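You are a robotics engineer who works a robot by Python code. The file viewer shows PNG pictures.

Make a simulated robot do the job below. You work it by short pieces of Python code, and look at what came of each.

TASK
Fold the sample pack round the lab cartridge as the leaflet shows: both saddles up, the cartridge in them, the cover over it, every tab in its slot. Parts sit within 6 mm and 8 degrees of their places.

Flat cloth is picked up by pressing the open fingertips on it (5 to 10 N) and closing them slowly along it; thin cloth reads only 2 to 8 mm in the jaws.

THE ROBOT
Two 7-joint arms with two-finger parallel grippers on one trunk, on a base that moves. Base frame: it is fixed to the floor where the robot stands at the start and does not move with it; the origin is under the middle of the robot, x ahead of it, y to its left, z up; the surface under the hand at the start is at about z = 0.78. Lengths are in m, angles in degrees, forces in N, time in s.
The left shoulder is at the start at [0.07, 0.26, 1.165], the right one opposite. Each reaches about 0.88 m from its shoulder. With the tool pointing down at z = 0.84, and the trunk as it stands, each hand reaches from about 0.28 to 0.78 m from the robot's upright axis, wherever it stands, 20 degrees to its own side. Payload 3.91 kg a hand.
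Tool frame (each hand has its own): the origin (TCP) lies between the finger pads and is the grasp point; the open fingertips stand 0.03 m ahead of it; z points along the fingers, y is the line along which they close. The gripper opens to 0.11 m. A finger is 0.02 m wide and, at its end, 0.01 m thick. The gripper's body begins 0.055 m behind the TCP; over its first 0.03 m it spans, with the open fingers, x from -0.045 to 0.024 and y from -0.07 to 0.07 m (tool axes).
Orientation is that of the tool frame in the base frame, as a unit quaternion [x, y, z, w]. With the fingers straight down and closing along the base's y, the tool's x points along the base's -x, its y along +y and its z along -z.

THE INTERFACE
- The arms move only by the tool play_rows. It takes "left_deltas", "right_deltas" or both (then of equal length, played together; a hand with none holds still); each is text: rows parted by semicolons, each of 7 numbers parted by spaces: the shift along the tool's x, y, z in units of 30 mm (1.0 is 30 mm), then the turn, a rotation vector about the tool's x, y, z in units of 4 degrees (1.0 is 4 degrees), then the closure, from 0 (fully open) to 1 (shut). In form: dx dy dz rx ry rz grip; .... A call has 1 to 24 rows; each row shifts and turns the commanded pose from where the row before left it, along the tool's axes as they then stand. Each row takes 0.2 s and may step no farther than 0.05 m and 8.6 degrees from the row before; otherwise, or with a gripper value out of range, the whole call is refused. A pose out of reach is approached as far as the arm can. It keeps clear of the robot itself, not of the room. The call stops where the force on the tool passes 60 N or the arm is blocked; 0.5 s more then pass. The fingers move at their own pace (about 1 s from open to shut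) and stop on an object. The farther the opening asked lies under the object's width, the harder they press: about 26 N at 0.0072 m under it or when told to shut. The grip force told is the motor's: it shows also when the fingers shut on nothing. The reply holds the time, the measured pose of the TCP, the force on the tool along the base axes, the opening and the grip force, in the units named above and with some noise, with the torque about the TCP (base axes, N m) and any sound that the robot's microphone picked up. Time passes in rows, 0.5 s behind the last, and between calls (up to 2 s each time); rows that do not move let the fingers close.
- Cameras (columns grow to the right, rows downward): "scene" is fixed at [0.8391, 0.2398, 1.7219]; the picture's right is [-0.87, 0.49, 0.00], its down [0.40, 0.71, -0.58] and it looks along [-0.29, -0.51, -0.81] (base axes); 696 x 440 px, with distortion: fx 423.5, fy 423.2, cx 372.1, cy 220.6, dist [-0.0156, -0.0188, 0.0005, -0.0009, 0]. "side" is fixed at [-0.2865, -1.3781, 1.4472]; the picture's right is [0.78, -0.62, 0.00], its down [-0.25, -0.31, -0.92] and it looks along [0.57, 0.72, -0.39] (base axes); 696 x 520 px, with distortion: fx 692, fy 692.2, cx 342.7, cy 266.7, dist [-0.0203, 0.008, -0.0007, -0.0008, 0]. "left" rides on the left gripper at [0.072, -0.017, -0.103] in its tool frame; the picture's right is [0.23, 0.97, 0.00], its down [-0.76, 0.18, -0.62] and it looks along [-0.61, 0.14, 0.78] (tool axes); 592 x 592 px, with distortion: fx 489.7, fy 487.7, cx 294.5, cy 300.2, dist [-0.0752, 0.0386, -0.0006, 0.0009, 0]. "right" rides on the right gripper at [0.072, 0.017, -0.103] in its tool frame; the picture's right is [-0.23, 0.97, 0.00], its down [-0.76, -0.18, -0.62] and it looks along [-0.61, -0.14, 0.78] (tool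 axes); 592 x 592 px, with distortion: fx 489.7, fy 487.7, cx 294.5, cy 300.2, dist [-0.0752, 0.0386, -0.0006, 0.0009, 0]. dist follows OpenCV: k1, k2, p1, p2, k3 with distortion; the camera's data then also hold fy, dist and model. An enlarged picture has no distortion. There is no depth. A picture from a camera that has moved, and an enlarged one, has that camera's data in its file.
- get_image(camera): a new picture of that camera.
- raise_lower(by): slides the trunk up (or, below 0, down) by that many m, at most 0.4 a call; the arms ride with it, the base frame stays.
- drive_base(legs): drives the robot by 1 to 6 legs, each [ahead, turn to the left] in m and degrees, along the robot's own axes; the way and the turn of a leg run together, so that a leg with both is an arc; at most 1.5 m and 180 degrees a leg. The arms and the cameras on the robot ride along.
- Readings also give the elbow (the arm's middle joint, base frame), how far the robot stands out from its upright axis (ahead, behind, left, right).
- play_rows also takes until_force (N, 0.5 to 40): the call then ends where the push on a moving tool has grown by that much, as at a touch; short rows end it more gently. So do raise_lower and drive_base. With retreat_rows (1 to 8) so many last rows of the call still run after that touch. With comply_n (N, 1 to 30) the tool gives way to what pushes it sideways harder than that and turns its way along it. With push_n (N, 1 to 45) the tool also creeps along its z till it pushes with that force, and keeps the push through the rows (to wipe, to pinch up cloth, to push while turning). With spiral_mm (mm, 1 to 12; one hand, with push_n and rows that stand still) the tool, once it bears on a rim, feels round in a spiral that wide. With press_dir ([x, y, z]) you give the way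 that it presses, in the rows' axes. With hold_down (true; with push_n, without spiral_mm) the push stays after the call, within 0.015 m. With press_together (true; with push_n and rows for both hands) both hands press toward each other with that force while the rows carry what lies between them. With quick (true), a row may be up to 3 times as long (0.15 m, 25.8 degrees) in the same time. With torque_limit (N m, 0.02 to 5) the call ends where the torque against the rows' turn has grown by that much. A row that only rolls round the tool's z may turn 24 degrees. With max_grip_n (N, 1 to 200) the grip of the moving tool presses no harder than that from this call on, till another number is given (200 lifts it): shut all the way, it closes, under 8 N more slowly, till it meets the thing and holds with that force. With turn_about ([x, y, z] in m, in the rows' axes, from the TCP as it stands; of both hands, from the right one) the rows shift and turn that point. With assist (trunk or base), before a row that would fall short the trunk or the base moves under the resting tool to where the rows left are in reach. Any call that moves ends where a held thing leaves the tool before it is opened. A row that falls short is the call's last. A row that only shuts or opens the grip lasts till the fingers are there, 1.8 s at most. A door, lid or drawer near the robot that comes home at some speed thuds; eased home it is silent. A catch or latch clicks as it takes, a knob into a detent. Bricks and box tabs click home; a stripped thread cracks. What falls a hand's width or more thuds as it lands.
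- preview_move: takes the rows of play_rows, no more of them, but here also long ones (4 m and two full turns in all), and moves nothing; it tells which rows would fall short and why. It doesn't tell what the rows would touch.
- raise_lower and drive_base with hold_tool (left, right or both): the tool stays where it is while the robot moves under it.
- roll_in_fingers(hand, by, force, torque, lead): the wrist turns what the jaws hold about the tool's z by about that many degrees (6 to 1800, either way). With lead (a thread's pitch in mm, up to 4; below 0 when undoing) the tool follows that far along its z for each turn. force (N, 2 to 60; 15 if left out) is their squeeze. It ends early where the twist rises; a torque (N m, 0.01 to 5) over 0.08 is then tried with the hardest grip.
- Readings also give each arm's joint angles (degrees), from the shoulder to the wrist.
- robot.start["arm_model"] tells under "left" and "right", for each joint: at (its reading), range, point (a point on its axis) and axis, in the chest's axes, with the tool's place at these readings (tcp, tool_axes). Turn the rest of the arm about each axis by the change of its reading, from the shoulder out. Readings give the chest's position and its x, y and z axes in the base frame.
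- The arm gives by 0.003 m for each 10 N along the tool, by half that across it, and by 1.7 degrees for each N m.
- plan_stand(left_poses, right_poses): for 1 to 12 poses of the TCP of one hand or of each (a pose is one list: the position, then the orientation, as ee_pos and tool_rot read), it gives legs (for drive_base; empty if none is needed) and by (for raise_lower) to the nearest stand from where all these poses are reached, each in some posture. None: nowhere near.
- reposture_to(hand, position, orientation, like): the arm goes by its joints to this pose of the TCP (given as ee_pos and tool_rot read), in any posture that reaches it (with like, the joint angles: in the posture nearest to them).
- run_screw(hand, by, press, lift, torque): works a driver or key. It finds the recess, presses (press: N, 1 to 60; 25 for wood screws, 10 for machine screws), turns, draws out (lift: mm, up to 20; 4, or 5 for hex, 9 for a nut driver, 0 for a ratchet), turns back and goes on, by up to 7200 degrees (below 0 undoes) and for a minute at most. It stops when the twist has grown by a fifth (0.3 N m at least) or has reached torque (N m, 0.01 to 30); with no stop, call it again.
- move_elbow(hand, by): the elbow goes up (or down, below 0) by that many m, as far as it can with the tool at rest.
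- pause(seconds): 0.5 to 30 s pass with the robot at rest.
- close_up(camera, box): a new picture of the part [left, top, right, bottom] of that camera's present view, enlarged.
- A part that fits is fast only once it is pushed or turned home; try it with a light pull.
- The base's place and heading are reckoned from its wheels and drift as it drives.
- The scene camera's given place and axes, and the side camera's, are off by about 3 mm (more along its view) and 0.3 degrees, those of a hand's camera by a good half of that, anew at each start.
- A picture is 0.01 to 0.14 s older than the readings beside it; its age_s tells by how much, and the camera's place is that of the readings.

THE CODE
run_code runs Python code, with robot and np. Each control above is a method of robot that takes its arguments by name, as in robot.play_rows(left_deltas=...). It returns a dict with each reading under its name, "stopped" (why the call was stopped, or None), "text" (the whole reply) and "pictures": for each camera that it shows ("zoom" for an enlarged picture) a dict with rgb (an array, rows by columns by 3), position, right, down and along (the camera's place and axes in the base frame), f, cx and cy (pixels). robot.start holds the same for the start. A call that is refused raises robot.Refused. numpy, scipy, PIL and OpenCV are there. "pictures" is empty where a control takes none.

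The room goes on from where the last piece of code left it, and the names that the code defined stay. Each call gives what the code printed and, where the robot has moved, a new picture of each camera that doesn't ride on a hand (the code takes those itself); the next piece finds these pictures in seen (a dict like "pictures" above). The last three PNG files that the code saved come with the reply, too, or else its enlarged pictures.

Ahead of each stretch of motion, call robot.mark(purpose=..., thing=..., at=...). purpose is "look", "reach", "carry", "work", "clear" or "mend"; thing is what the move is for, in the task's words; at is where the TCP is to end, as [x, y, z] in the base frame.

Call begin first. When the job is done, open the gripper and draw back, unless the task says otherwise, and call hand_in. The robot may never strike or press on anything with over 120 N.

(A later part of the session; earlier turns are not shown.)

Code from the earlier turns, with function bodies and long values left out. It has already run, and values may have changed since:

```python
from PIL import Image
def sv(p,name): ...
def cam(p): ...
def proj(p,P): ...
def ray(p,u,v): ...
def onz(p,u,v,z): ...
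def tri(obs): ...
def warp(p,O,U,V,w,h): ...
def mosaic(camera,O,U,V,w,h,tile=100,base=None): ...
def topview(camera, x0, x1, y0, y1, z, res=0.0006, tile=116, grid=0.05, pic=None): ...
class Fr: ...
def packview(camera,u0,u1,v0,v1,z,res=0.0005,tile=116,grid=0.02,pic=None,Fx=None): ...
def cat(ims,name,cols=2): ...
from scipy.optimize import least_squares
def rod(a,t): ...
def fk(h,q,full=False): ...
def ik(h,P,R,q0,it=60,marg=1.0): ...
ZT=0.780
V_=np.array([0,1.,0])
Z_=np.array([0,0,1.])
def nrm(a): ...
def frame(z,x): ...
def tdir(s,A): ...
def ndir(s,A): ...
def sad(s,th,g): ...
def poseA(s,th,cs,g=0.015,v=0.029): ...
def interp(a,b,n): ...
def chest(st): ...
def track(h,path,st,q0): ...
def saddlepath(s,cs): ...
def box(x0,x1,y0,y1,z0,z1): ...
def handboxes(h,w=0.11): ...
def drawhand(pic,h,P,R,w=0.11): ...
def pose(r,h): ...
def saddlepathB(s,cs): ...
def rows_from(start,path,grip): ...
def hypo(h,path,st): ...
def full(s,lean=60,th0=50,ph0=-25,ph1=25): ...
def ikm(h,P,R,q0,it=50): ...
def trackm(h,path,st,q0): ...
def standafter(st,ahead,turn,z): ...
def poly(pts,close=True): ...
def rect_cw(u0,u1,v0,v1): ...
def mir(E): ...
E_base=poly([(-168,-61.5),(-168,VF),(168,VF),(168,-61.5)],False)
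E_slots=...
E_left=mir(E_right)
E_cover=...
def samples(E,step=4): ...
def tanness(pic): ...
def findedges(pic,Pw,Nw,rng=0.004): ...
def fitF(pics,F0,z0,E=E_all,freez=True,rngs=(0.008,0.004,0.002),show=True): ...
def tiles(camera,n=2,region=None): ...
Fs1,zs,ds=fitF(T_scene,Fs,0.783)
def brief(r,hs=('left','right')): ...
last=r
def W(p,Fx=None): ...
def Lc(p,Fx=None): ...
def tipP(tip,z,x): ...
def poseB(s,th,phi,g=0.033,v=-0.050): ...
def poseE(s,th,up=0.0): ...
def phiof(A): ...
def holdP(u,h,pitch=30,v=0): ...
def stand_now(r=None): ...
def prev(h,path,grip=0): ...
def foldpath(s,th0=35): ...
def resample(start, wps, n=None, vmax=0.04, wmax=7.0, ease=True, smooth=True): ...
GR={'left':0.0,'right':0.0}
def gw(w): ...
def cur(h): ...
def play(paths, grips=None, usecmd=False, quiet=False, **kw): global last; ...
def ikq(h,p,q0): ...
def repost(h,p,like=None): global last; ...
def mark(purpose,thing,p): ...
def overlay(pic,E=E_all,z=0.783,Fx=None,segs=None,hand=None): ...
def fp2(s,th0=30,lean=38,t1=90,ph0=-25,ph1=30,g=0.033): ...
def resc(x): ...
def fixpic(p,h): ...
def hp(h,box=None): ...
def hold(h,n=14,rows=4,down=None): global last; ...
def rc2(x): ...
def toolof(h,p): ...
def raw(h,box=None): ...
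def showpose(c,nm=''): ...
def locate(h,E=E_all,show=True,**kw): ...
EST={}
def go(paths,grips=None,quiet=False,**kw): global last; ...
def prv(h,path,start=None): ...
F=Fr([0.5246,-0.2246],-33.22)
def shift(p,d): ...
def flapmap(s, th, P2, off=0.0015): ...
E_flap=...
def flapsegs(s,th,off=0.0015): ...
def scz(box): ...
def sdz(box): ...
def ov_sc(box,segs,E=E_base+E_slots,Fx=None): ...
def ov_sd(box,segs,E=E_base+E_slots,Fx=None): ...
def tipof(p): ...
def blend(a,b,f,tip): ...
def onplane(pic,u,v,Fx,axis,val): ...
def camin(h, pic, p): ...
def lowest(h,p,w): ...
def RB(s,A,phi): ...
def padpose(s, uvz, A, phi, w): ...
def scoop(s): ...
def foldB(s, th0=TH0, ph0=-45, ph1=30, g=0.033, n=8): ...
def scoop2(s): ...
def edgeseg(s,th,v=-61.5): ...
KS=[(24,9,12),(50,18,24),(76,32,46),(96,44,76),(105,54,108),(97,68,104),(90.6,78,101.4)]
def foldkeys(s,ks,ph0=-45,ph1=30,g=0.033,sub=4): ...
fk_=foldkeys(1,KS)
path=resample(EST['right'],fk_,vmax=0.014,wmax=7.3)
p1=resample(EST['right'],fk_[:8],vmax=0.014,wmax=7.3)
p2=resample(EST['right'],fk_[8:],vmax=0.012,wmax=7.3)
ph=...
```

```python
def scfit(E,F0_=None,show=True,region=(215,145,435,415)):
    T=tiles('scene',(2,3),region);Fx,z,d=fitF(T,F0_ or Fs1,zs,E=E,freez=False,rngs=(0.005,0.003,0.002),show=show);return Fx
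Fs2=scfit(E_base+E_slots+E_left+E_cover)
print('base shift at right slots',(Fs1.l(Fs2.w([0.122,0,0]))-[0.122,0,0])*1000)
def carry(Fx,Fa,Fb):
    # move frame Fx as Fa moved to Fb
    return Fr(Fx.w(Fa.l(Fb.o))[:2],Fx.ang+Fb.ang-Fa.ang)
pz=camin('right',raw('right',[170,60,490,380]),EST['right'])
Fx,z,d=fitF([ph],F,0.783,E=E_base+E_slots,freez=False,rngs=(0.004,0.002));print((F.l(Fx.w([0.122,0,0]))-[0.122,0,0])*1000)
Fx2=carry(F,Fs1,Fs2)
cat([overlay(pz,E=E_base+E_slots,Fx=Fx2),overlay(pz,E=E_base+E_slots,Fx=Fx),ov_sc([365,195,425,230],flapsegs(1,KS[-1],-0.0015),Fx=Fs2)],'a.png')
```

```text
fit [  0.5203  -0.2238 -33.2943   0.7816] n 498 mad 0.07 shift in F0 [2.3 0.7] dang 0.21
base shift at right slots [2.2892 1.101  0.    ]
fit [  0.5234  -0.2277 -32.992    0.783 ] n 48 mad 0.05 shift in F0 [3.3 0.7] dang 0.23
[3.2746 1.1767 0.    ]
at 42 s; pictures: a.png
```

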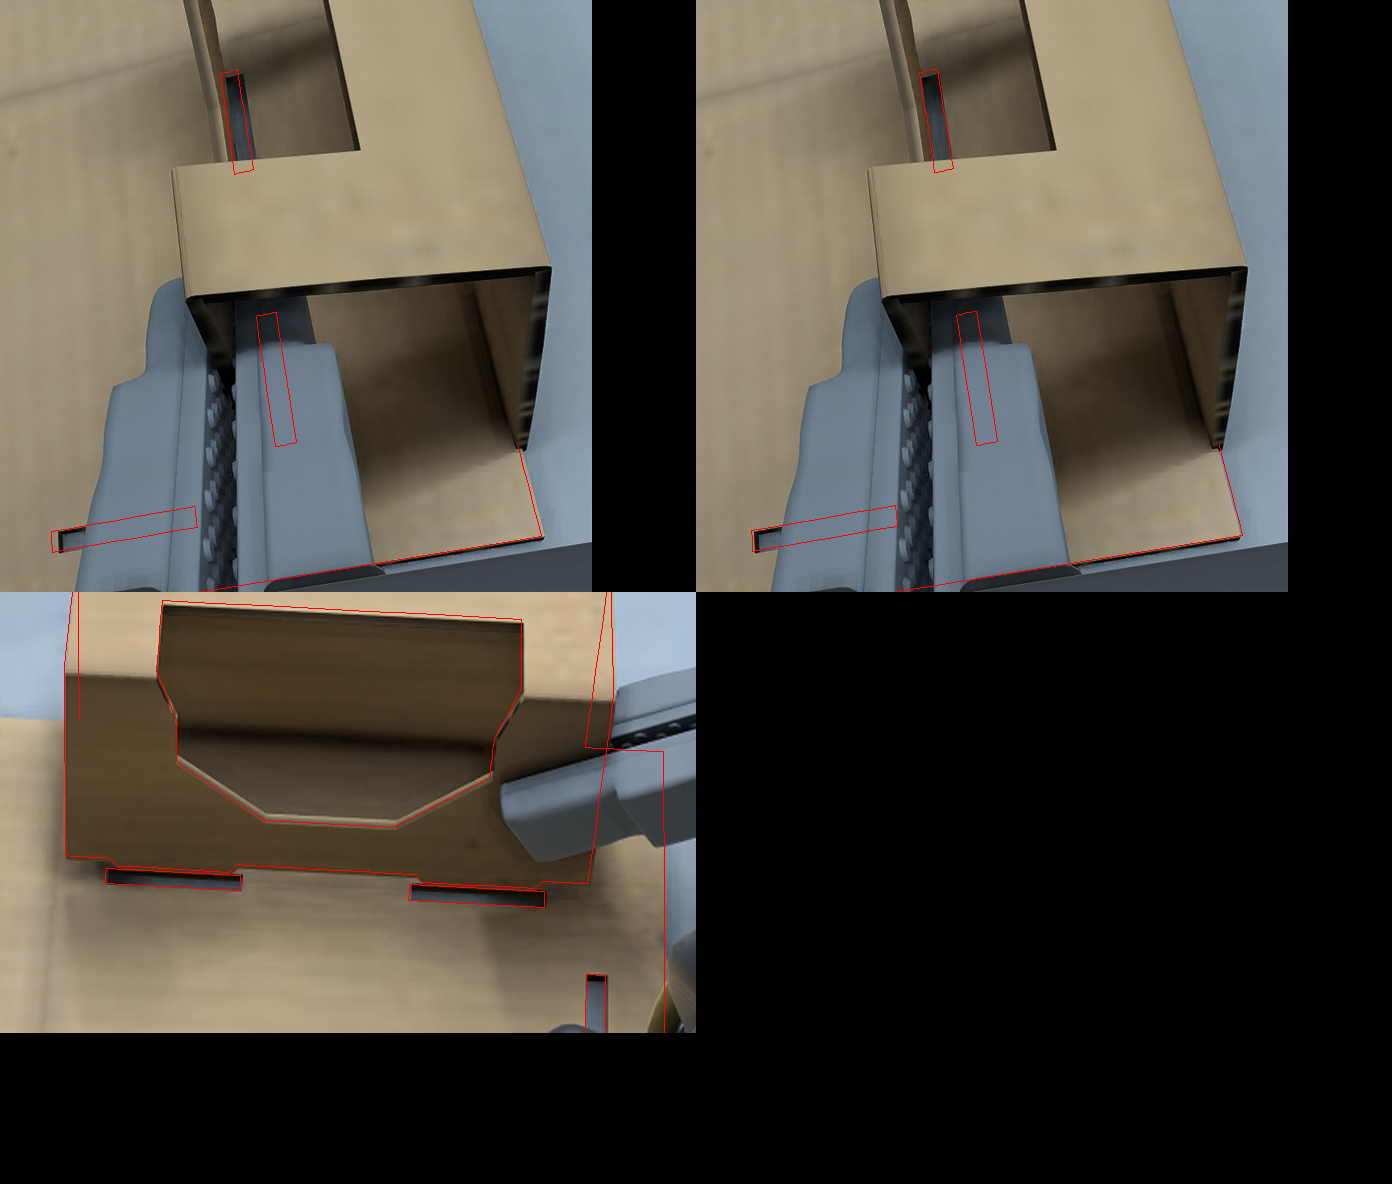

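```python
ps=scz([365,195,425,230])
def fitth(s,th0,obs):
    # obs: (pic,Fx,dz,flat uv mm,off,px)
    def res(th):
        return np.concatenate([proj(p,Fx.w(flapmap(s,th,[np.array(uv)/1000],off)[0]+dz*Z_))[0]-px for p,Fx,dz,uv,off,px in obs])
    r=least_squares(res,th0);print('th',r.x.round(1),'A3 %.1f'%r.x.sum(),'res',r.fun.round(1))
    print('tab',((flapmap(s,r.x,[[0.3546,0]],0)[0]-ZT*Z_)*1000).round(1),'crease3',((flapmap(s,r.x,[[0.2835,0]],0)[0]-ZT*Z_)*1000).round(1));return r.x
dzs=zs-0.783
o=[(pz,Fx,0,(283.4,-61.5),-0.0015,(190,297)),(pz,Fx,0,(237.6,-61.5),-0.0015,(545,268)),(pz,Fx,0,(283.4,-40.9),-0.0015,(176,169)),(pz,Fx,0,(258.7,-40.9),-0.0015,(360,150))]
o+=[(ps,Fs2,dzs,uv,-0.0015,px) for uv,px in [((354.6,49.2),(118,274)),((354.6,22.8),(232,280)),((354.6,-22.8),(421,289)),((354.6,-49.2),(535,297)),((351.6,61.5),(66,264)),((351.6,-61.5),(588,291)),((258.7,40.9),(162,13)),((258.7,-40.9),(521,33))]]
th=fitth(1,KS[-1],o)
```

```text
th [ 93.8  73.8 105.1] A3 272.7 res [ 3.2 -1.2  1.3 -4.7  1.7 -3.8 -2.   0.2 -0.9 -0.4 -3.2 -0.4  1.3  1.  -0.4 -1.  -1.  -0.2  0.   0.8 -0.6  7.7  0.4  6.3]
tab [121.8   0.    9.7] crease3 [118.5   0.   80.7]
at 42 s; pictures: 243_zoom.png
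```

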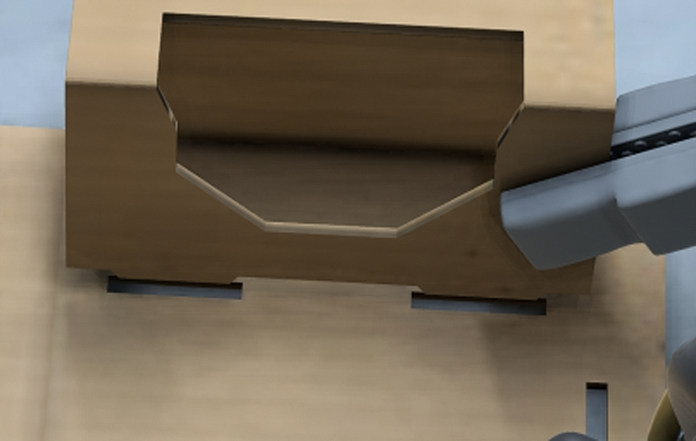

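```python
pz2=camin('right',raw('right',[235,40,355,160]),EST['right'])
def wallsegs(s,u,z,A=270,off=0.0015):
    # inner wall with its tab end at (u,z) mm
    t=tdir(s,A);n=ndir(s,A);o=np.array([s*u/1000,0,ZT+z/1000]);out=[]
    for a,b in E_flap:
        if min(a[0],b[0])>283: out.append(tuple(o+(p[0]-354.6)/1000*t+p[1]/1000*V_+off*n for p in (a,b)))
    return out
cat([overlay(pz2,E=E_slots,Fx=Fx,segs=wallsegs(1,121.8,9.7,272.7)),overlay(pz2,E=E_slots,Fx=Fx,segs=wallsegs(1,119,12.5)),pz2],'a.png',3)
```

```text
at 42 s; pictures: a.png
```

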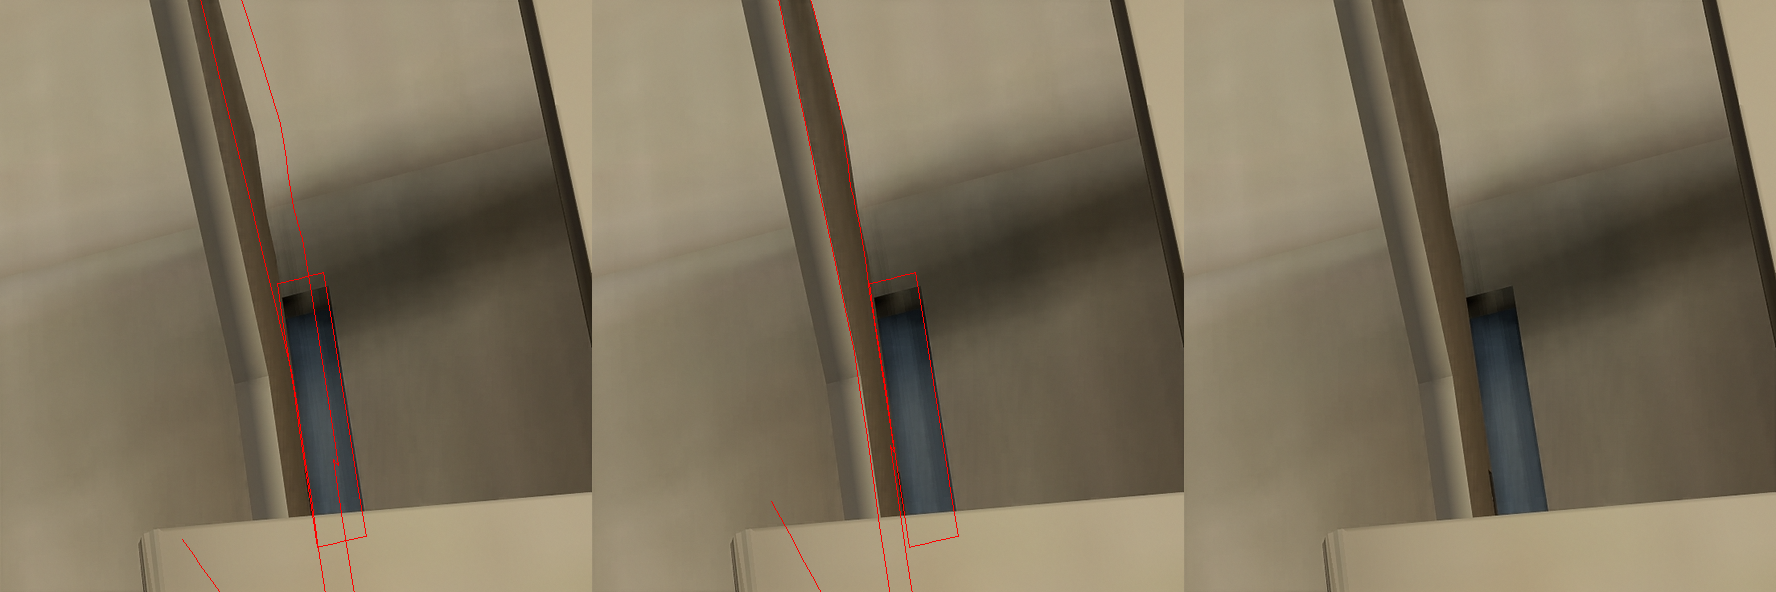

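```python
e=EST['right']
path=[shift(e,d) for d in [(1.8,-0.3,-2),(3.2,-0.5,-5),(3.2,-0.5,-8),(3.2,-0.5,-10.5),(3.2,-0.5,-12.5),(3.2,-0.5,-14),(3.2,-0.5,-15.5),(3.2,-0.5,-17)]]
mark('work','right saddle tabs',path[-2])
r=go({'right':path},until_force=7)
cat([raw('right'),scz([365,195,425,230]),raw('right',[235,40,355,160])],'a.png')
```

```text
t 43.7 stopped stopped in row 5 (right hand): the force on the tool changed by as much as was asked; the commanded pose now lies on the row's line, as far along as the tool got
  left tip [-55.1   1.3   7.7] z [ 0.003  0.51  -0.86 ] x [ 0.   -0.86 -0.51] f [ 1.2  0.8 15. ] tq [ 0.11  0.13 -0.01] w 0.1097 gf 0.0 q [  63.   15. -120.   76.  -28.  -42.  139.]
  right tip [123.5 -40.9  35.3] z [-0.006  0.869 -0.495] x [0.008 0.495 0.869] f [-0.  -1.1  1.1] tq [0.09 0.01 0.02] w 0.0028 gf 7.0 q [  21.    6.  -89.   70.   63.  -45. -142.]
   ["right joints allow a turn about the tool's z of: [150.0, -190.0]", "stopped in row 5 (right hand): the force on the tool changed by as much as was asked; the commanded pose now lies on the row's line, as far along as the tool got"]
   err right [-1.7  0.8 10. ] [0.34 0.59 0.09]
at 44 s; pictures: scene, side, a.png
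```

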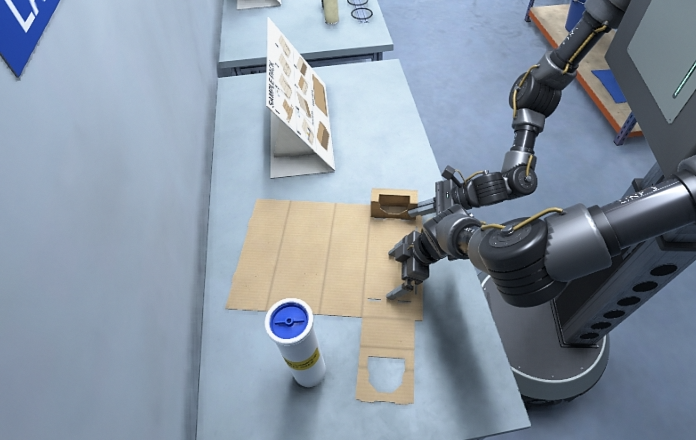

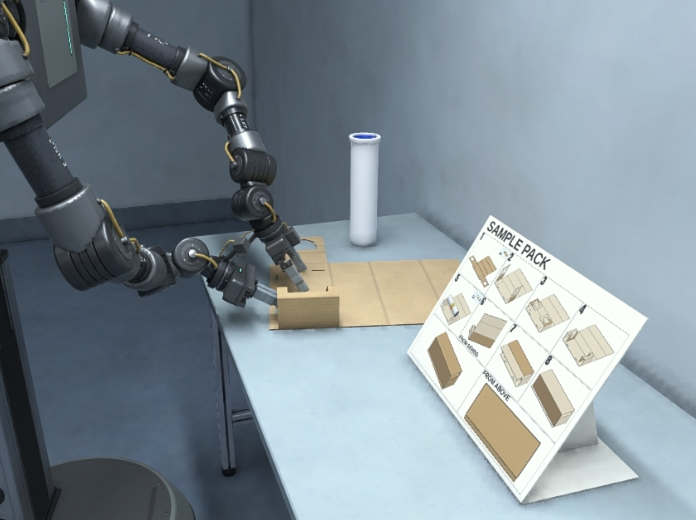

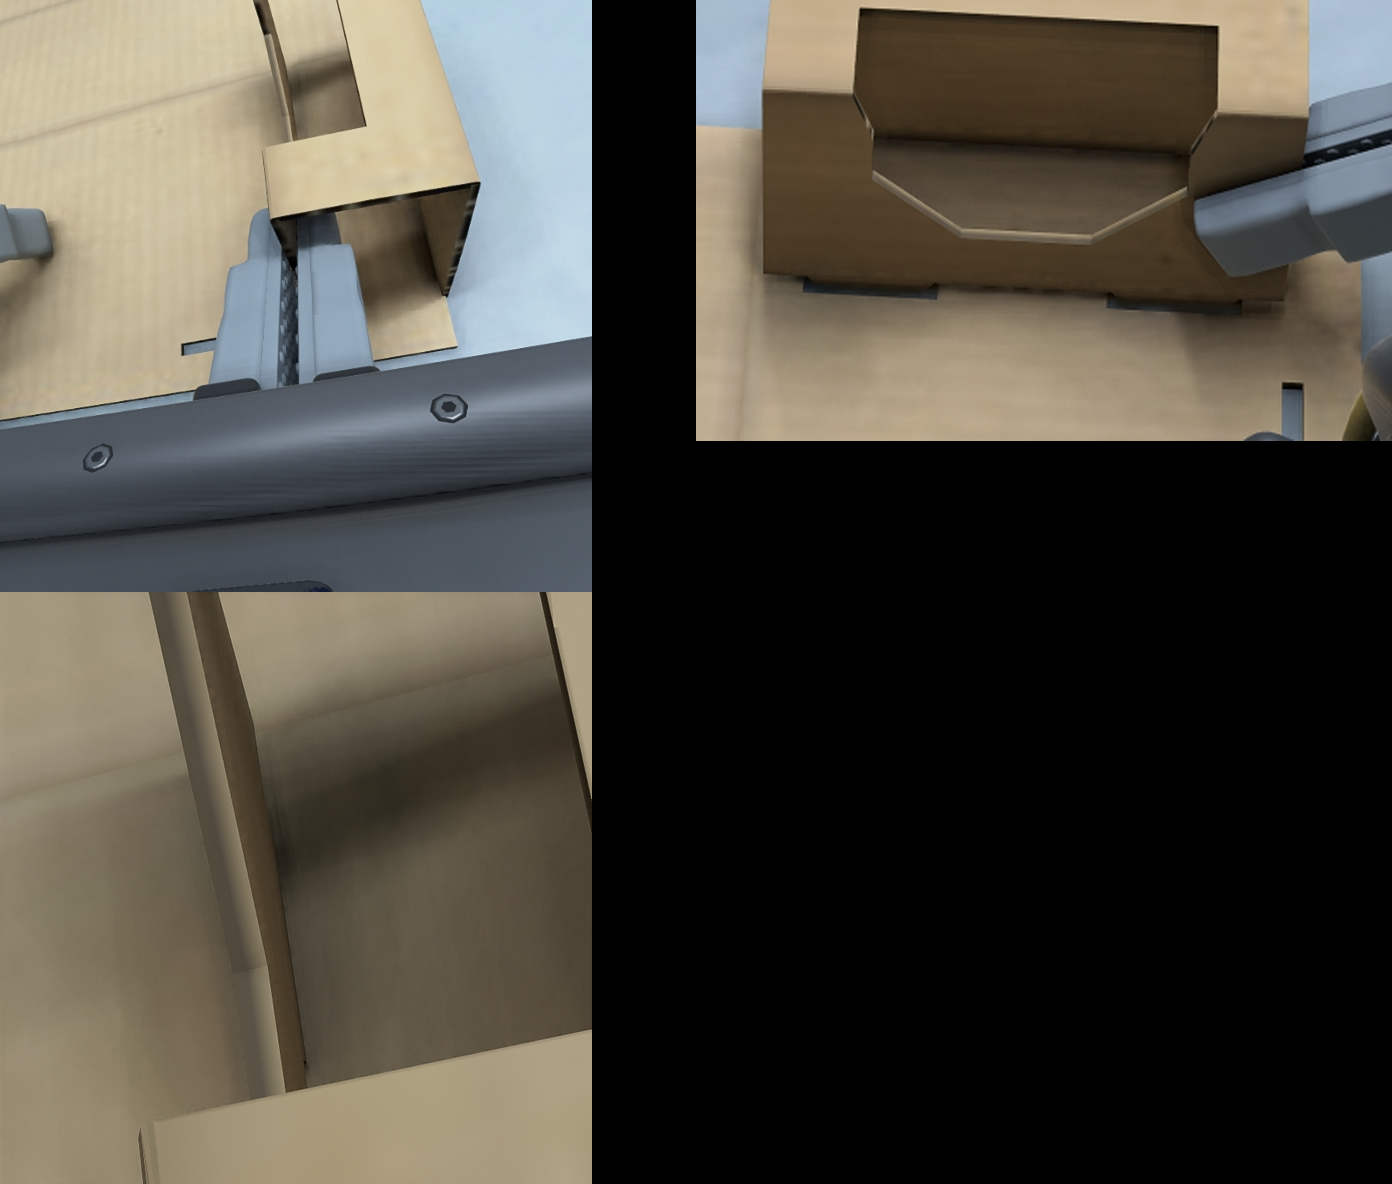

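```python
eold=e
EST['right']=shift(e,(3.2,-0.5,-8.8))
ph=camin('right',raw('right'),EST['right'])
Fx3,z,d=fitF([ph],Fx,0.783,E=E_base+E_slots,freez=False,rngs=(0.004,0.002));print((Fx.l(Fx3.w([0.122,0,0]))-[0.122,0,0])*1000)
Fs3=scfit(E_base+E_slots+E_left+E_cover,Fs2)
pz2=camin('right',raw('right',[235,40,355,160]),EST['right'])
pz=camin('right',raw('right',[170,60,490,380]),EST['right'])
cat([overlay(pz2,E=E_slots,Fx=Fx3,segs=wallsegs(1,122.2,3.7)),overlay(pz,E=E_base+E_slots,Fx=Fx3),ov_sc([368,208,390,222],wallsegs(1,122.2,3.7,off=-0.0015),Fx=Fs3),scz([368,208,390,222])],'a.png')
print(last['text'])
```

```text
fit [  0.5237  -0.2259 -32.9749   0.783 ] n 40 mad 0.03 shift in F0 [-1.7 -0.7] dang 0.02
[-1.7078 -0.6803  0.    ]
fit [  0.5204  -0.2238 -33.286    0.7816] n 492 mad 0.07 shift in F0 [-0.  0.] dang 0.01
t: 43.7
left_ee_pos: [0.5431, -0.1707, 0.8135]
left_tool_rot: [0.276, 0.924, -0.077, 0.253]
left_ft_force: [0.0, -1.4, 15.0]
left_still pressing with: 14
left_ft_torque: [0.05, -0.17, -0.01]
left_width: 0.1097
left_gripper_force: 0.0
left_joint angles: [63.1, 14.6, -120.1, 75.7, -28.0, -42.0, 139.3]
left_elbow: [0.5083, 0.0794, 1.2028]
right_ee_pos: [0.4008, -0.2914, 0.8301]
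right_tool_rot: [0.828, -0.249, 0.483, 0.139]
right_ft_force: [-0.9, 0.6, 1.1]
right_ft_torque: [-0.04, -0.08, 0.02]
right_width: 0.0028
right_gripper_force: 7.0
right_joint angles: [21.3, 5.5, -88.9, 69.7, 62.6, -45.3, -142.3]
right_elbow: [0.0437, -0.3369, 1.032]
right joints allow a turn about the tool's z of: [150.0, -190.0]
trunk travel left (down, up): [-0.895, 0.045]
robot x, y, heading: [-0.0008, -0.0012, -30.6]
stands out: [0.579, 0.284, 0.411, 0.333]
chest position: [-0.0016, 0.0008, 1.3848]
chest axes: [[0.8579, -0.5139, 0.0016], [0.5139, 0.8579, 0.0005], [-0.0016, 0.0004, 1.0]]
stopped in row 5 (right hand): the force on the tool changed by as much as was asked; the commanded pose now lies on the row's line, as far along as the tool got
at 44 s; pictures: a.png
```

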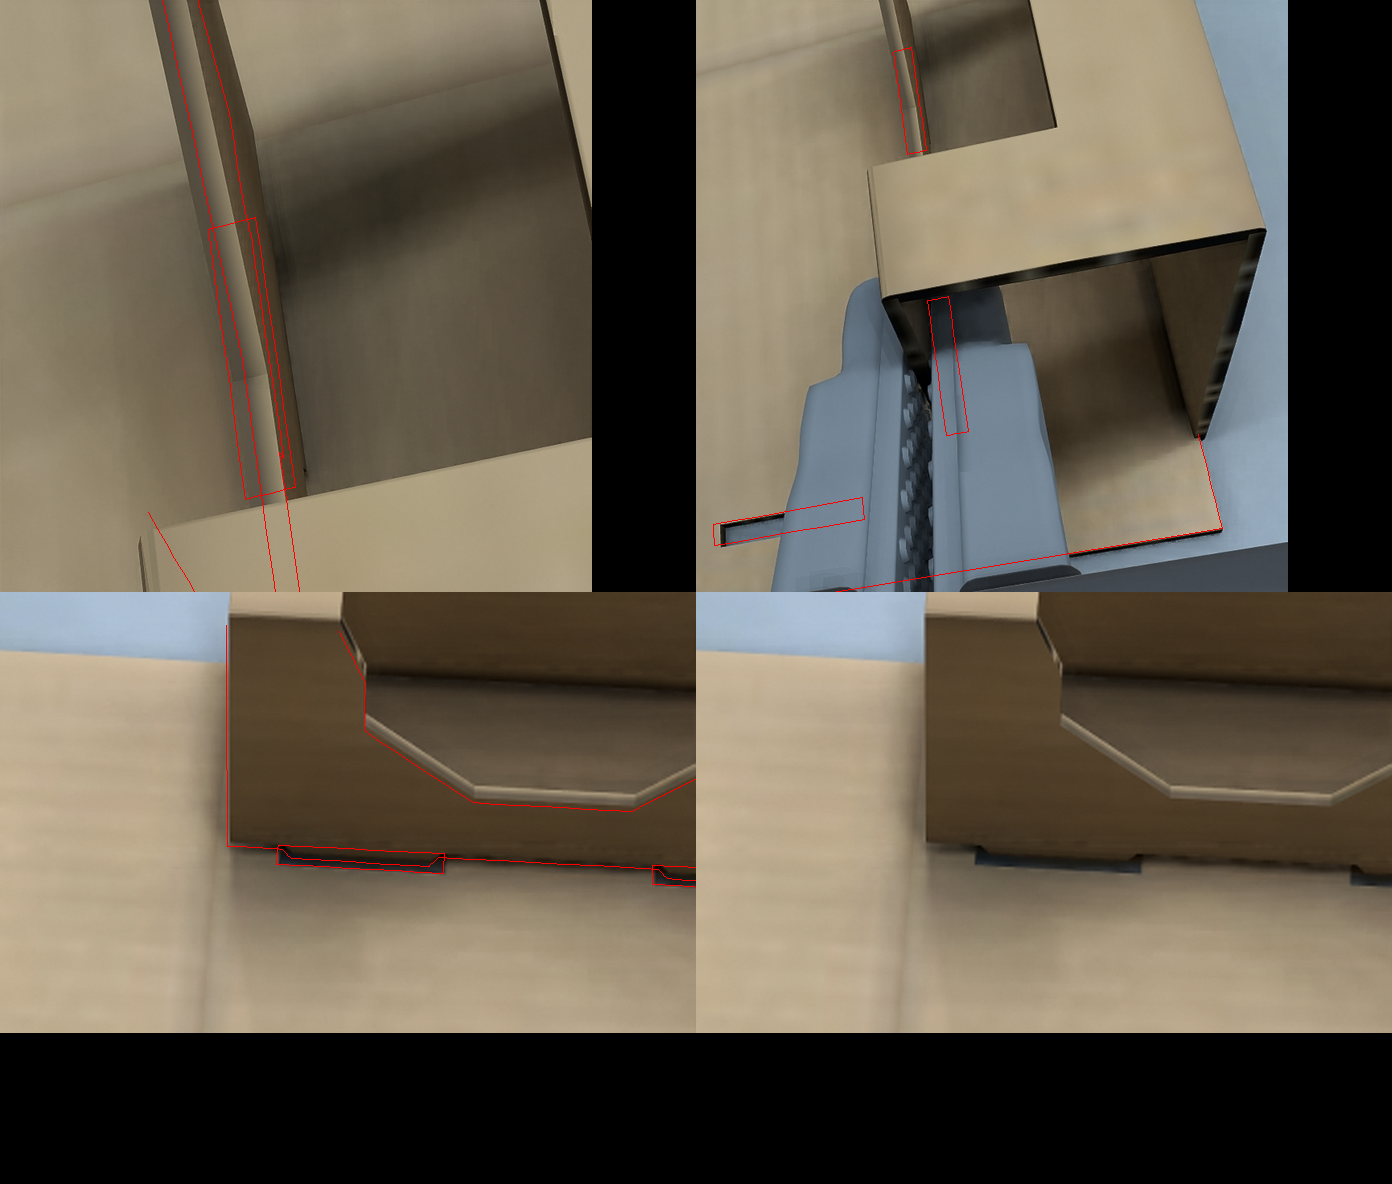

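```python
e=EST['right']
def downin(p): return [float(x) for x in p[1].T@np.array([0,0,-1.])]
path=[shift(e,d) for d in [(-0.8,0,0),(-1.5,0,0),(-1.8,0,0)]+[(-1.8,0,0)]*4]
r=go({'right':path},push_n=5,press_dir=downin(e))
cat([raw('right'),scz([365,195,425,230]),raw('right',[235,40,355,160])],'a.png')
```

```text
t 45.2 stopped None
  left tip [-55.2   1.2   7.7] z [ 0.001  0.51  -0.86 ] x [ 0.001 -0.86  -0.51 ] f [ 2.1  1.2 15.2] tq [0.15 0.17 0.08] w 0.1097 gf 0.0 q [  63.   15. -120.   76.  -28.  -42.  139.]
  right tip [123.3 -40.4  33.3] z [-0.001  0.868 -0.497] x [0.007 0.497 0.868] f [-0.5 -3.1  2.3] tq [ 0.05 -0.08 -0.03] w 0.0028 gf 7.0 q [  21.    5.  -89.   69.   62.  -45. -142.]
   ["right joints allow a turn about the tool's z of: [150.0, -190.0]", 'heard: click, click']
   err right [-0.2  1.4 -0.1] [ 0.19  0.4  -0.15]
at 45 s; pictures: scene, side, a.png
```

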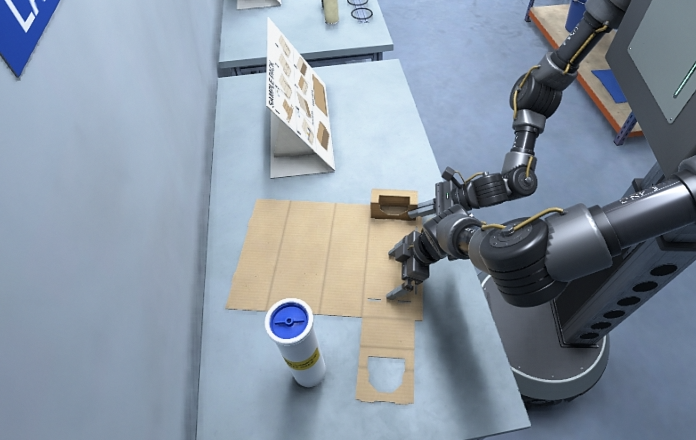

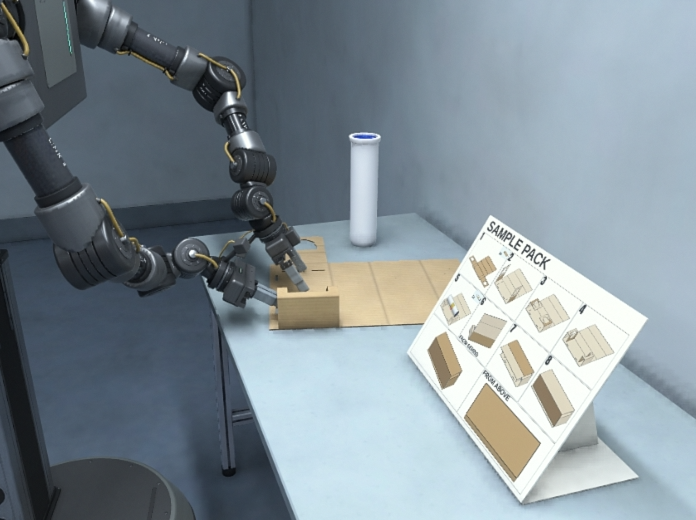

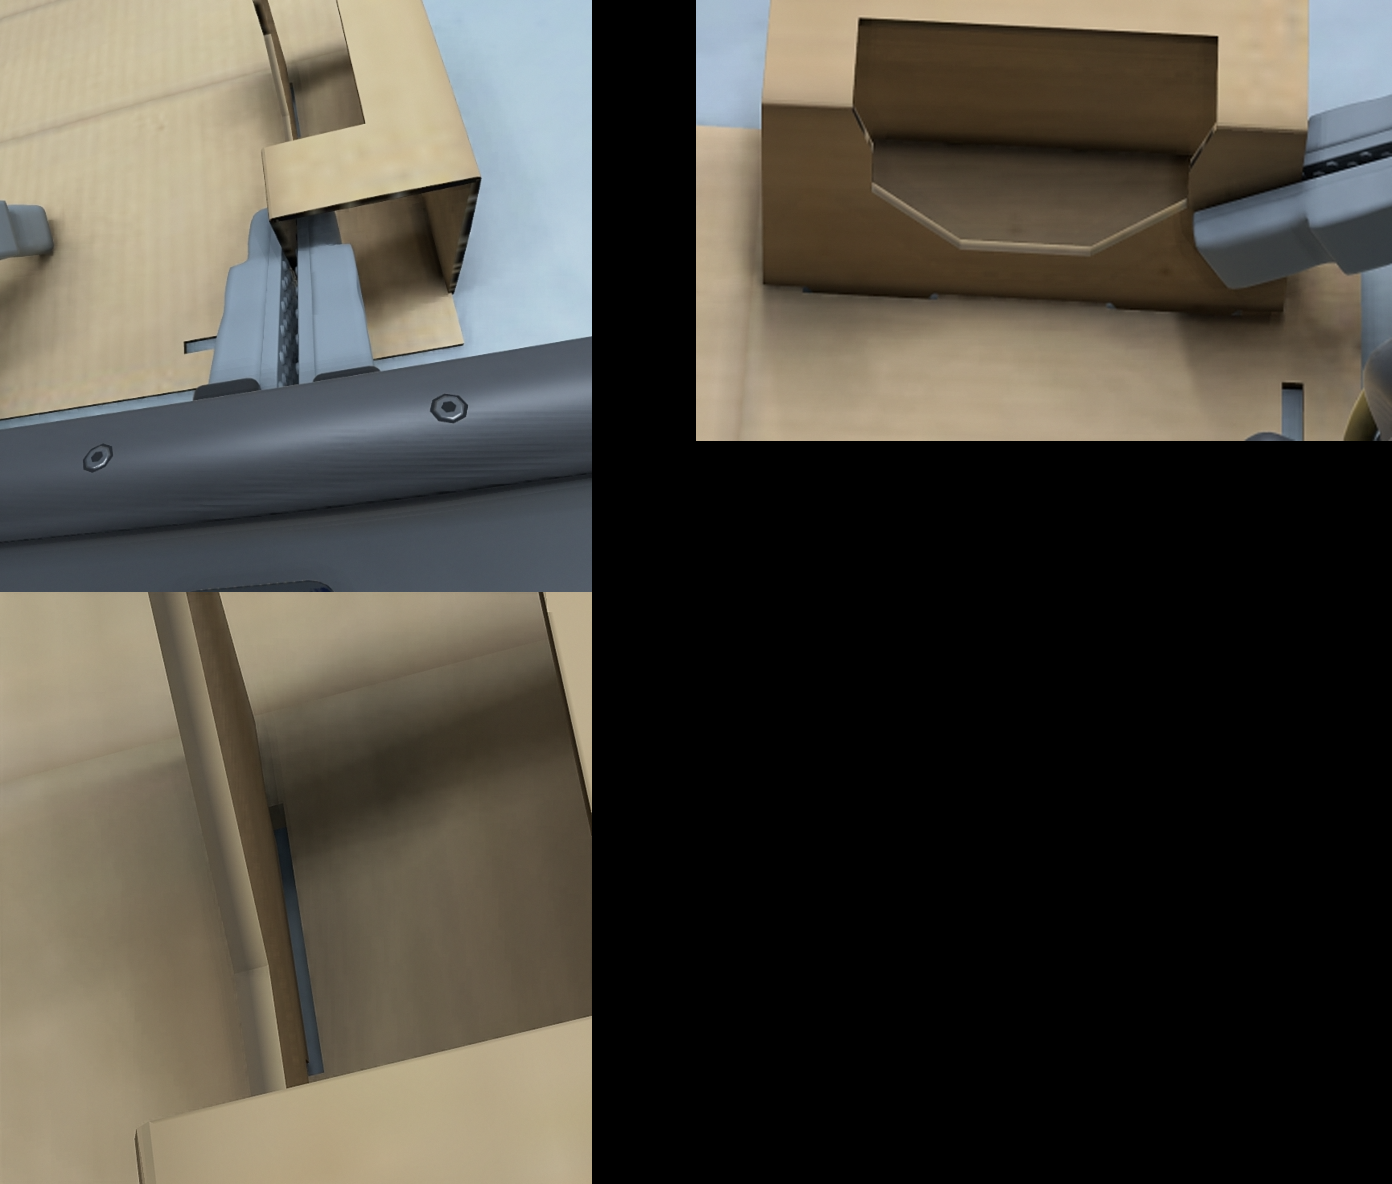

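```python
F=Fr(Fx3.w([0.0005,0,0])[:2],Fx3.ang)
EST['right']=shift(poseB(1,(90,90,90),30),(0,-1,3))
showpose(EST['right']);showpose(cur('right'))
e=EST['right'];back=-e[1][:,2]*1000
path=[e,e,shift(e,back*0.008),shift(e,back*0.022),shift(e,back*0.036+[-4,0,0]),shift(e,back*0.042+[-10,0,0])]
mark('clear','right saddle',path[-1])
go({'right':path},{'right':[gw(0.016)]*4+[gw(0.024),gw(0.034)]})
ph=camin('right',raw('right'),EST['right'])
cat([overlay(ph,E=E_base+E_slots,segs=flapsegs(1,(90,90,90),-0.0015)),ov_sc([365,185,425,230],flapsegs(1,(90,90,90),-0.0015),Fx=Fs3)],'a.png')
```

```text
tip [122.  -42.3  36. ] z [-0.     0.866 -0.5  ] x [0.    0.5   0.866]
 tip [121.1 -40.9  33.3] z [ 0.002  0.868 -0.497] x [0.009 0.497 0.868]
t 47.6 stopped None
  left tip [-57.3   1.5   7.7] z [ 0.004  0.508 -0.861] x [-0.004 -0.861 -0.508] f [ 1.7  0.1 13.3] tq [0.13 0.08 0.03] w 0.1097 gf 0.0 q [  63.   15. -120.   76.  -28.  -42.  139.]
  right tip [111.2 -78.3  52.6] z [-0.001  0.865 -0.501] x [0.01  0.501 0.865] f [ 0.6  0.3 -0.5] tq [-0.01  0.02  0.01] w 0.0337 gf 0.2 q [  19.    5.  -92.   76.   73.  -47. -152.]
   ["right joints allow a turn about the tool's z of: [180.0, -210.0]"]
   err right [-0.7  0.4 -4.4] [-0.07  0.53 -0.24]
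at 48 s; pictures: scene, side, a.png
```

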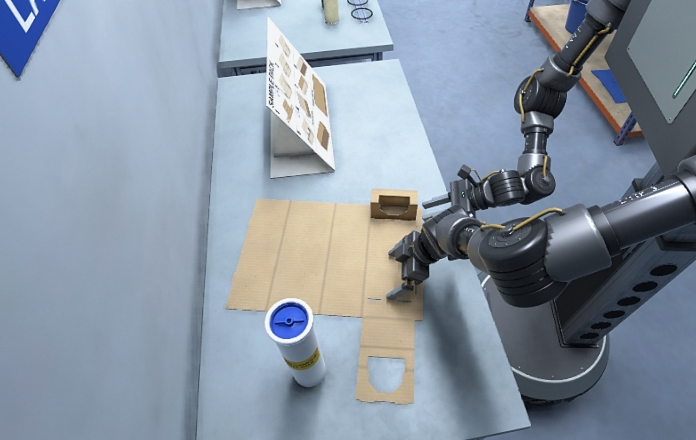

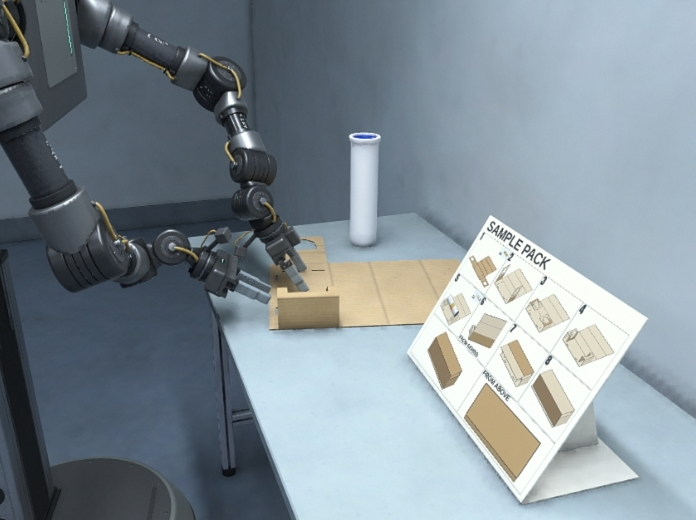

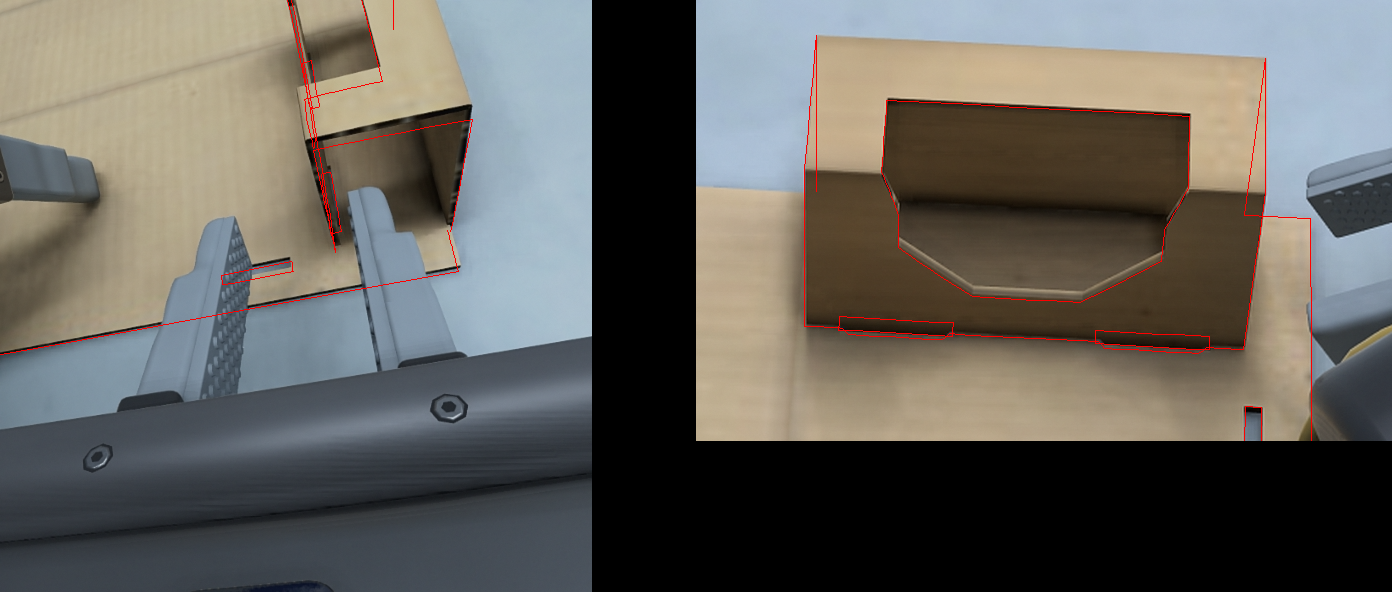

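```python
EST['right']=shift(EST['right'],(-0.7,0.4,-4.2))
EST['left']=shift(holdP(-57,0),(0,1,-3))
showpose(EST['left']);showpose(cur('left'))
def holdU(u,h,pitch=45,v=0):
    a=np.radians(pitch);return tipP([u,v,3+h+10*np.sin(a)],[0,np.sin(a),-np.cos(a)],V_)
for pitch in (55,45,35):
    hr=[holdU(60,40,pitch=(60+pitch)/2,v=-75),holdU(38,15,pitch,v=-25),holdU(38,2,pitch,v=-5)]
    print(pitch,lowest('right',hr[-1],0.09));prv('right',hr)
viaL=tipP([-350,-65,100],[0.0,0.7,-0.7],[0.4,-0.65,-0.65])
lp=[holdP(-90,35,25),poseE(-1,0,0.04),poseE(-1,0),poseE(-1,21),poseE(-1,42),viaL]+scoop(-1)[:2]+scoop2(-1)+foldkeys(-1,KS,sub=1)+[poseB(-1,(90,90,90),30)]
print(len(lp));prv('left',lp)
```

```text
tip [-57.   1.   5.] z [ 0.     0.5   -0.866] x [ 0.    -0.866 -0.5  ]
 tip [-57.3   1.5   7.7] z [ 0.004  0.508 -0.861] x [-0.004 -0.861 -0.508]
55 [44, 54, 28, 64, 84, 141, 5, 18, 5, 18]
right every row is in reach
45 [57, 70, 46, 86, 111, 153, 5, 21, 5, 21]
right every row is in reach
35 [68, 84, 63, 105, 135, 158, 5, 24, 5, 24]
right every row is in reach
20
left every row is in reach
at 48 s; pictures: scene, side
```

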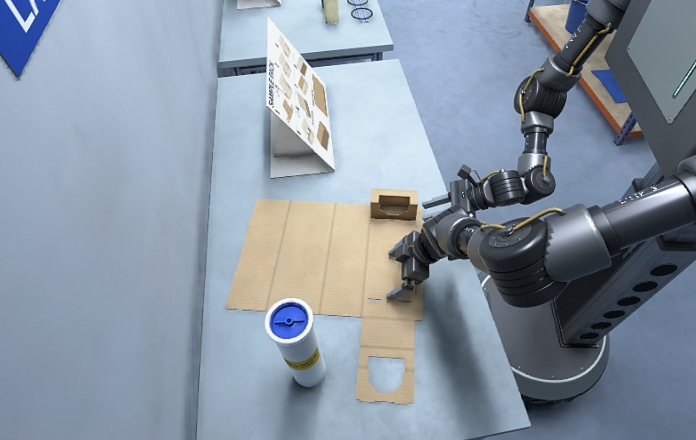

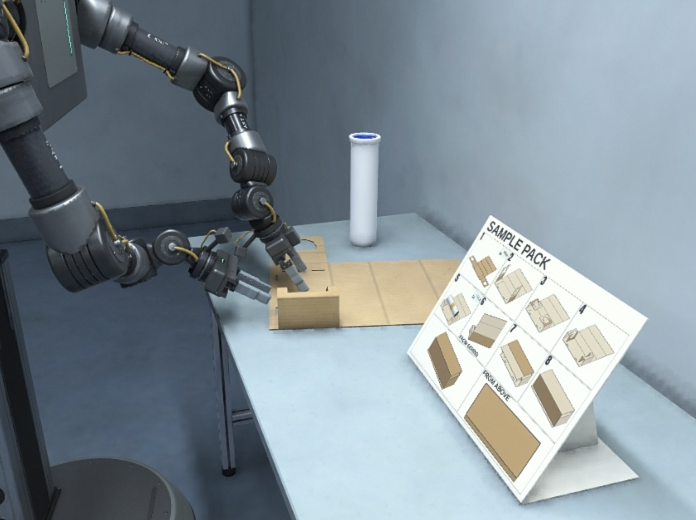

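```python
pL=resample(EST['left'],[holdP(-62,22,29),tipP([-130,0,48],[0,0.4,-0.92],-V_),tipP([-300,0,42],[0,0.05,-1],-V_),poseE(-1,0,0.02),poseE(-1,0,0.012)],vmax=0.03)
hr=[holdU(52,38,52,v=-76),holdU(38,14,42,v=-28),holdU(38,2,40,v=-5)]
pR=[EST['right']]*2+resample(EST['right'],hr,n=len(pL)-2)
print(len(pL),len(pR))
mark('reach','left saddle flap and sample pack base',poseE(-1,0))
go({'left':pL,'right':pR},{'left':[0]*3+[gw(0.034)],'right':[GR['right']]*3+[gw(0.09)]})
mark('work','sample pack base (hold down)',holdU(38,0,40,-5))
hold('right',18)
c,Fx,z,p=locate('left',E=E_left);showpose(EST['left'],'est')
cat([overlay(p,E=E_left,Fx=Fx,z=z),raw('right')],'a.png')
```

```text
13 13
t 51.5 stopped None
  left tip [-343.     1.1    7.7] z [ 0.006  0.002 -1.   ] x [-0.007 -1.    -0.002] f [-0.9  0.1 -1.3] tq [0.   0.   0.01] w 0.0336 gf 0.0 q [  67.   26. -124.   39.  -44.   17.  114.]
  right tip [38.1 -4.5 12.1] z [-0.006  0.643 -0.766] x [0.008 0.766 0.643] f [-0.   0.2  0.3] tq [-0.   -0.04  0.  ] w 0.0901 gf 0.0 q [  25.   -8.  -68.   57.   31.  -55. -137.]
   ["left joints allow a turn about the tool's z of: [300.0, -330.0]", "right joints allow a turn about the tool's z of: [0.0, -170.0]"]
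   err left [-0.6  1.1 -4.3] [ 0.1  -0.33 -0.38]
   err right [0.3 0.5 0.7] [-0.    0.55 -0.11]
t 52.5 stopped None
  left tip [-342.9   -1.6    9.4] z [ 0.003  0.003 -1.   ] x [-0.007 -1.    -0.003] f [-0.7  0.   0.3] tq [-0.01  0.    0.01] w 0.0336 gf 0.1 q [  67.   26. -124.   38.  -44.   17.  114.]
  right tip [37.6 -4.4  9. ] z [ 0.002  0.651 -0.759] x [0.003 0.759 0.651] f [ 4.7 -1.9 19.3] tq [ 0.19 -0.49 -0.07] w 0.0908 gf 1.2 q [  25.   -8.  -68.   55.   31.  -54. -136.]
   ["right joints allow a turn about the tool's z of: [0.0, -170.0]"]
fit [  0.5254  -0.2251 -33.2398   0.7845] n 101 mad 0.04 shift in F0 [-2.1  1. ] dang -0.26
left located tip [-340.3   -1.4    9.4] z [ 0.003  0.003 -1.   ] x [-0.001 -1.    -0.003]
est tip [-342.6    0.    12. ] z [ 0. -0. -1.] x [-0. -1.  0.]
at 52 s; pictures: scene, side, a.png
```

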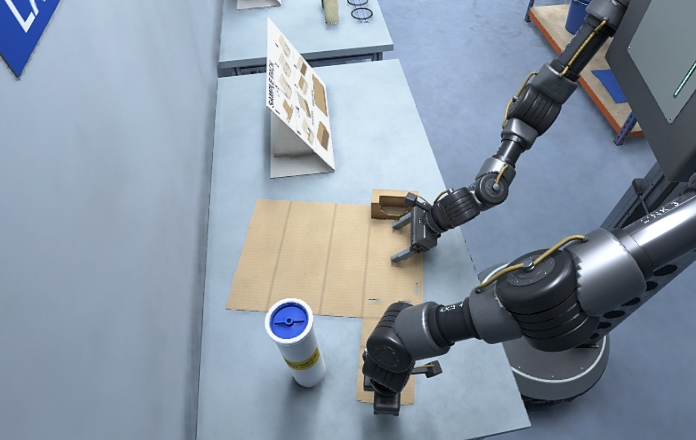

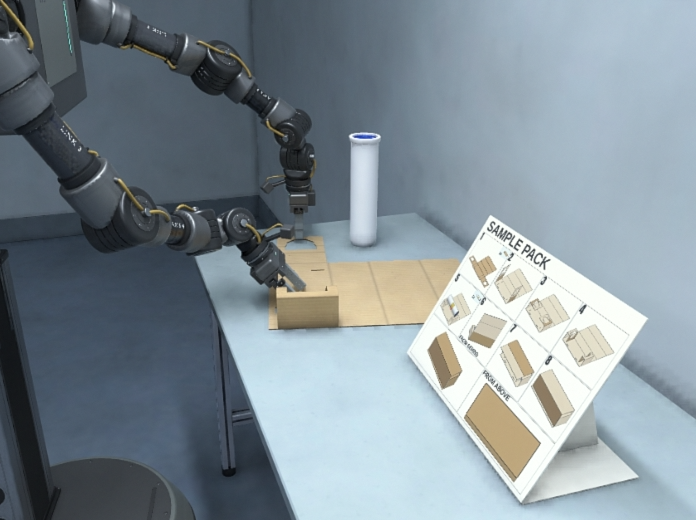

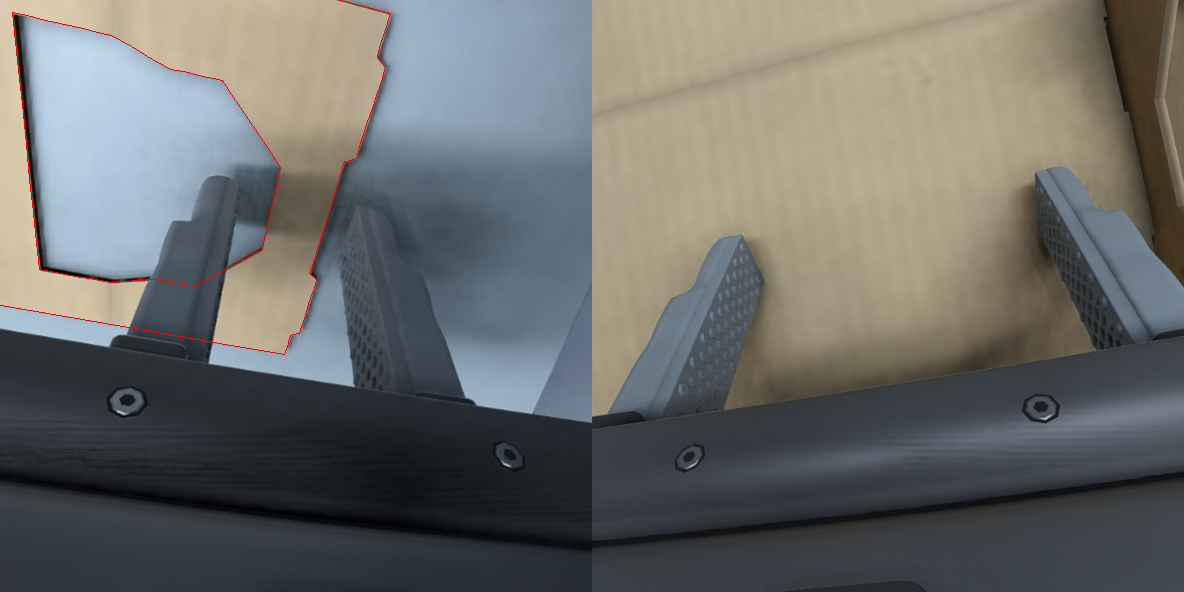

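```python
F=Fx;EST['left']=c
t_=poseE(-1,0,0.0094)
mark('reach','left saddle flap',poseE(-1,0))
go({'left':[shift(t_,(0,0,-2))]+[shift(t_,(0,0,-3))]*9},{'left':[gw(0.034)]*5+[1]*5},push_n=3,max_grip_n=18)
c,Fx,z,p=locate('left',E=E_left)
Image.fromarray(raw('left',[190,130,390,330])['rgb']).save('a.png')
```

```text
t 56.2 stopped None
  left tip [-343.8   -2.     1.2] z [-0.009 -0.005 -1.   ] x [-0.004 -1.     0.005] f [-1.  -0.8  2.6] tq [0.06 0.03 0.02] w 0.0169 gf 15.1 q [  65.   23. -125.   32.  -44.   20.  113.]
  right tip [39.7 -5.3  9. ] z [-0.001  0.651 -0.759] x [-0.     0.759  0.651] f [ 4.4 -1.9 16.4] tq [ 0.15 -0.44 -0.06] w 0.0908 gf 0.8 q [  25.   -8.  -68.   55.   31.  -54. -136.]
   ["left joints allow a turn about the tool's z of: [300.0, -80.0]"]
   err left [-1.  -1.9 -5.2] [-0.27  0.52 -0.22]
fit [  0.5235  -0.2245 -33.3188   0.7816] n 76 mad 0.05 shift in F0 [ 0.6 -1.9] dang -0.08
left located tip [-342.8    0.     1.4] z [-0.008 -0.006 -1.   ] x [-0.    -1.     0.006]
at 56 s; pictures: scene, side, a.png
```

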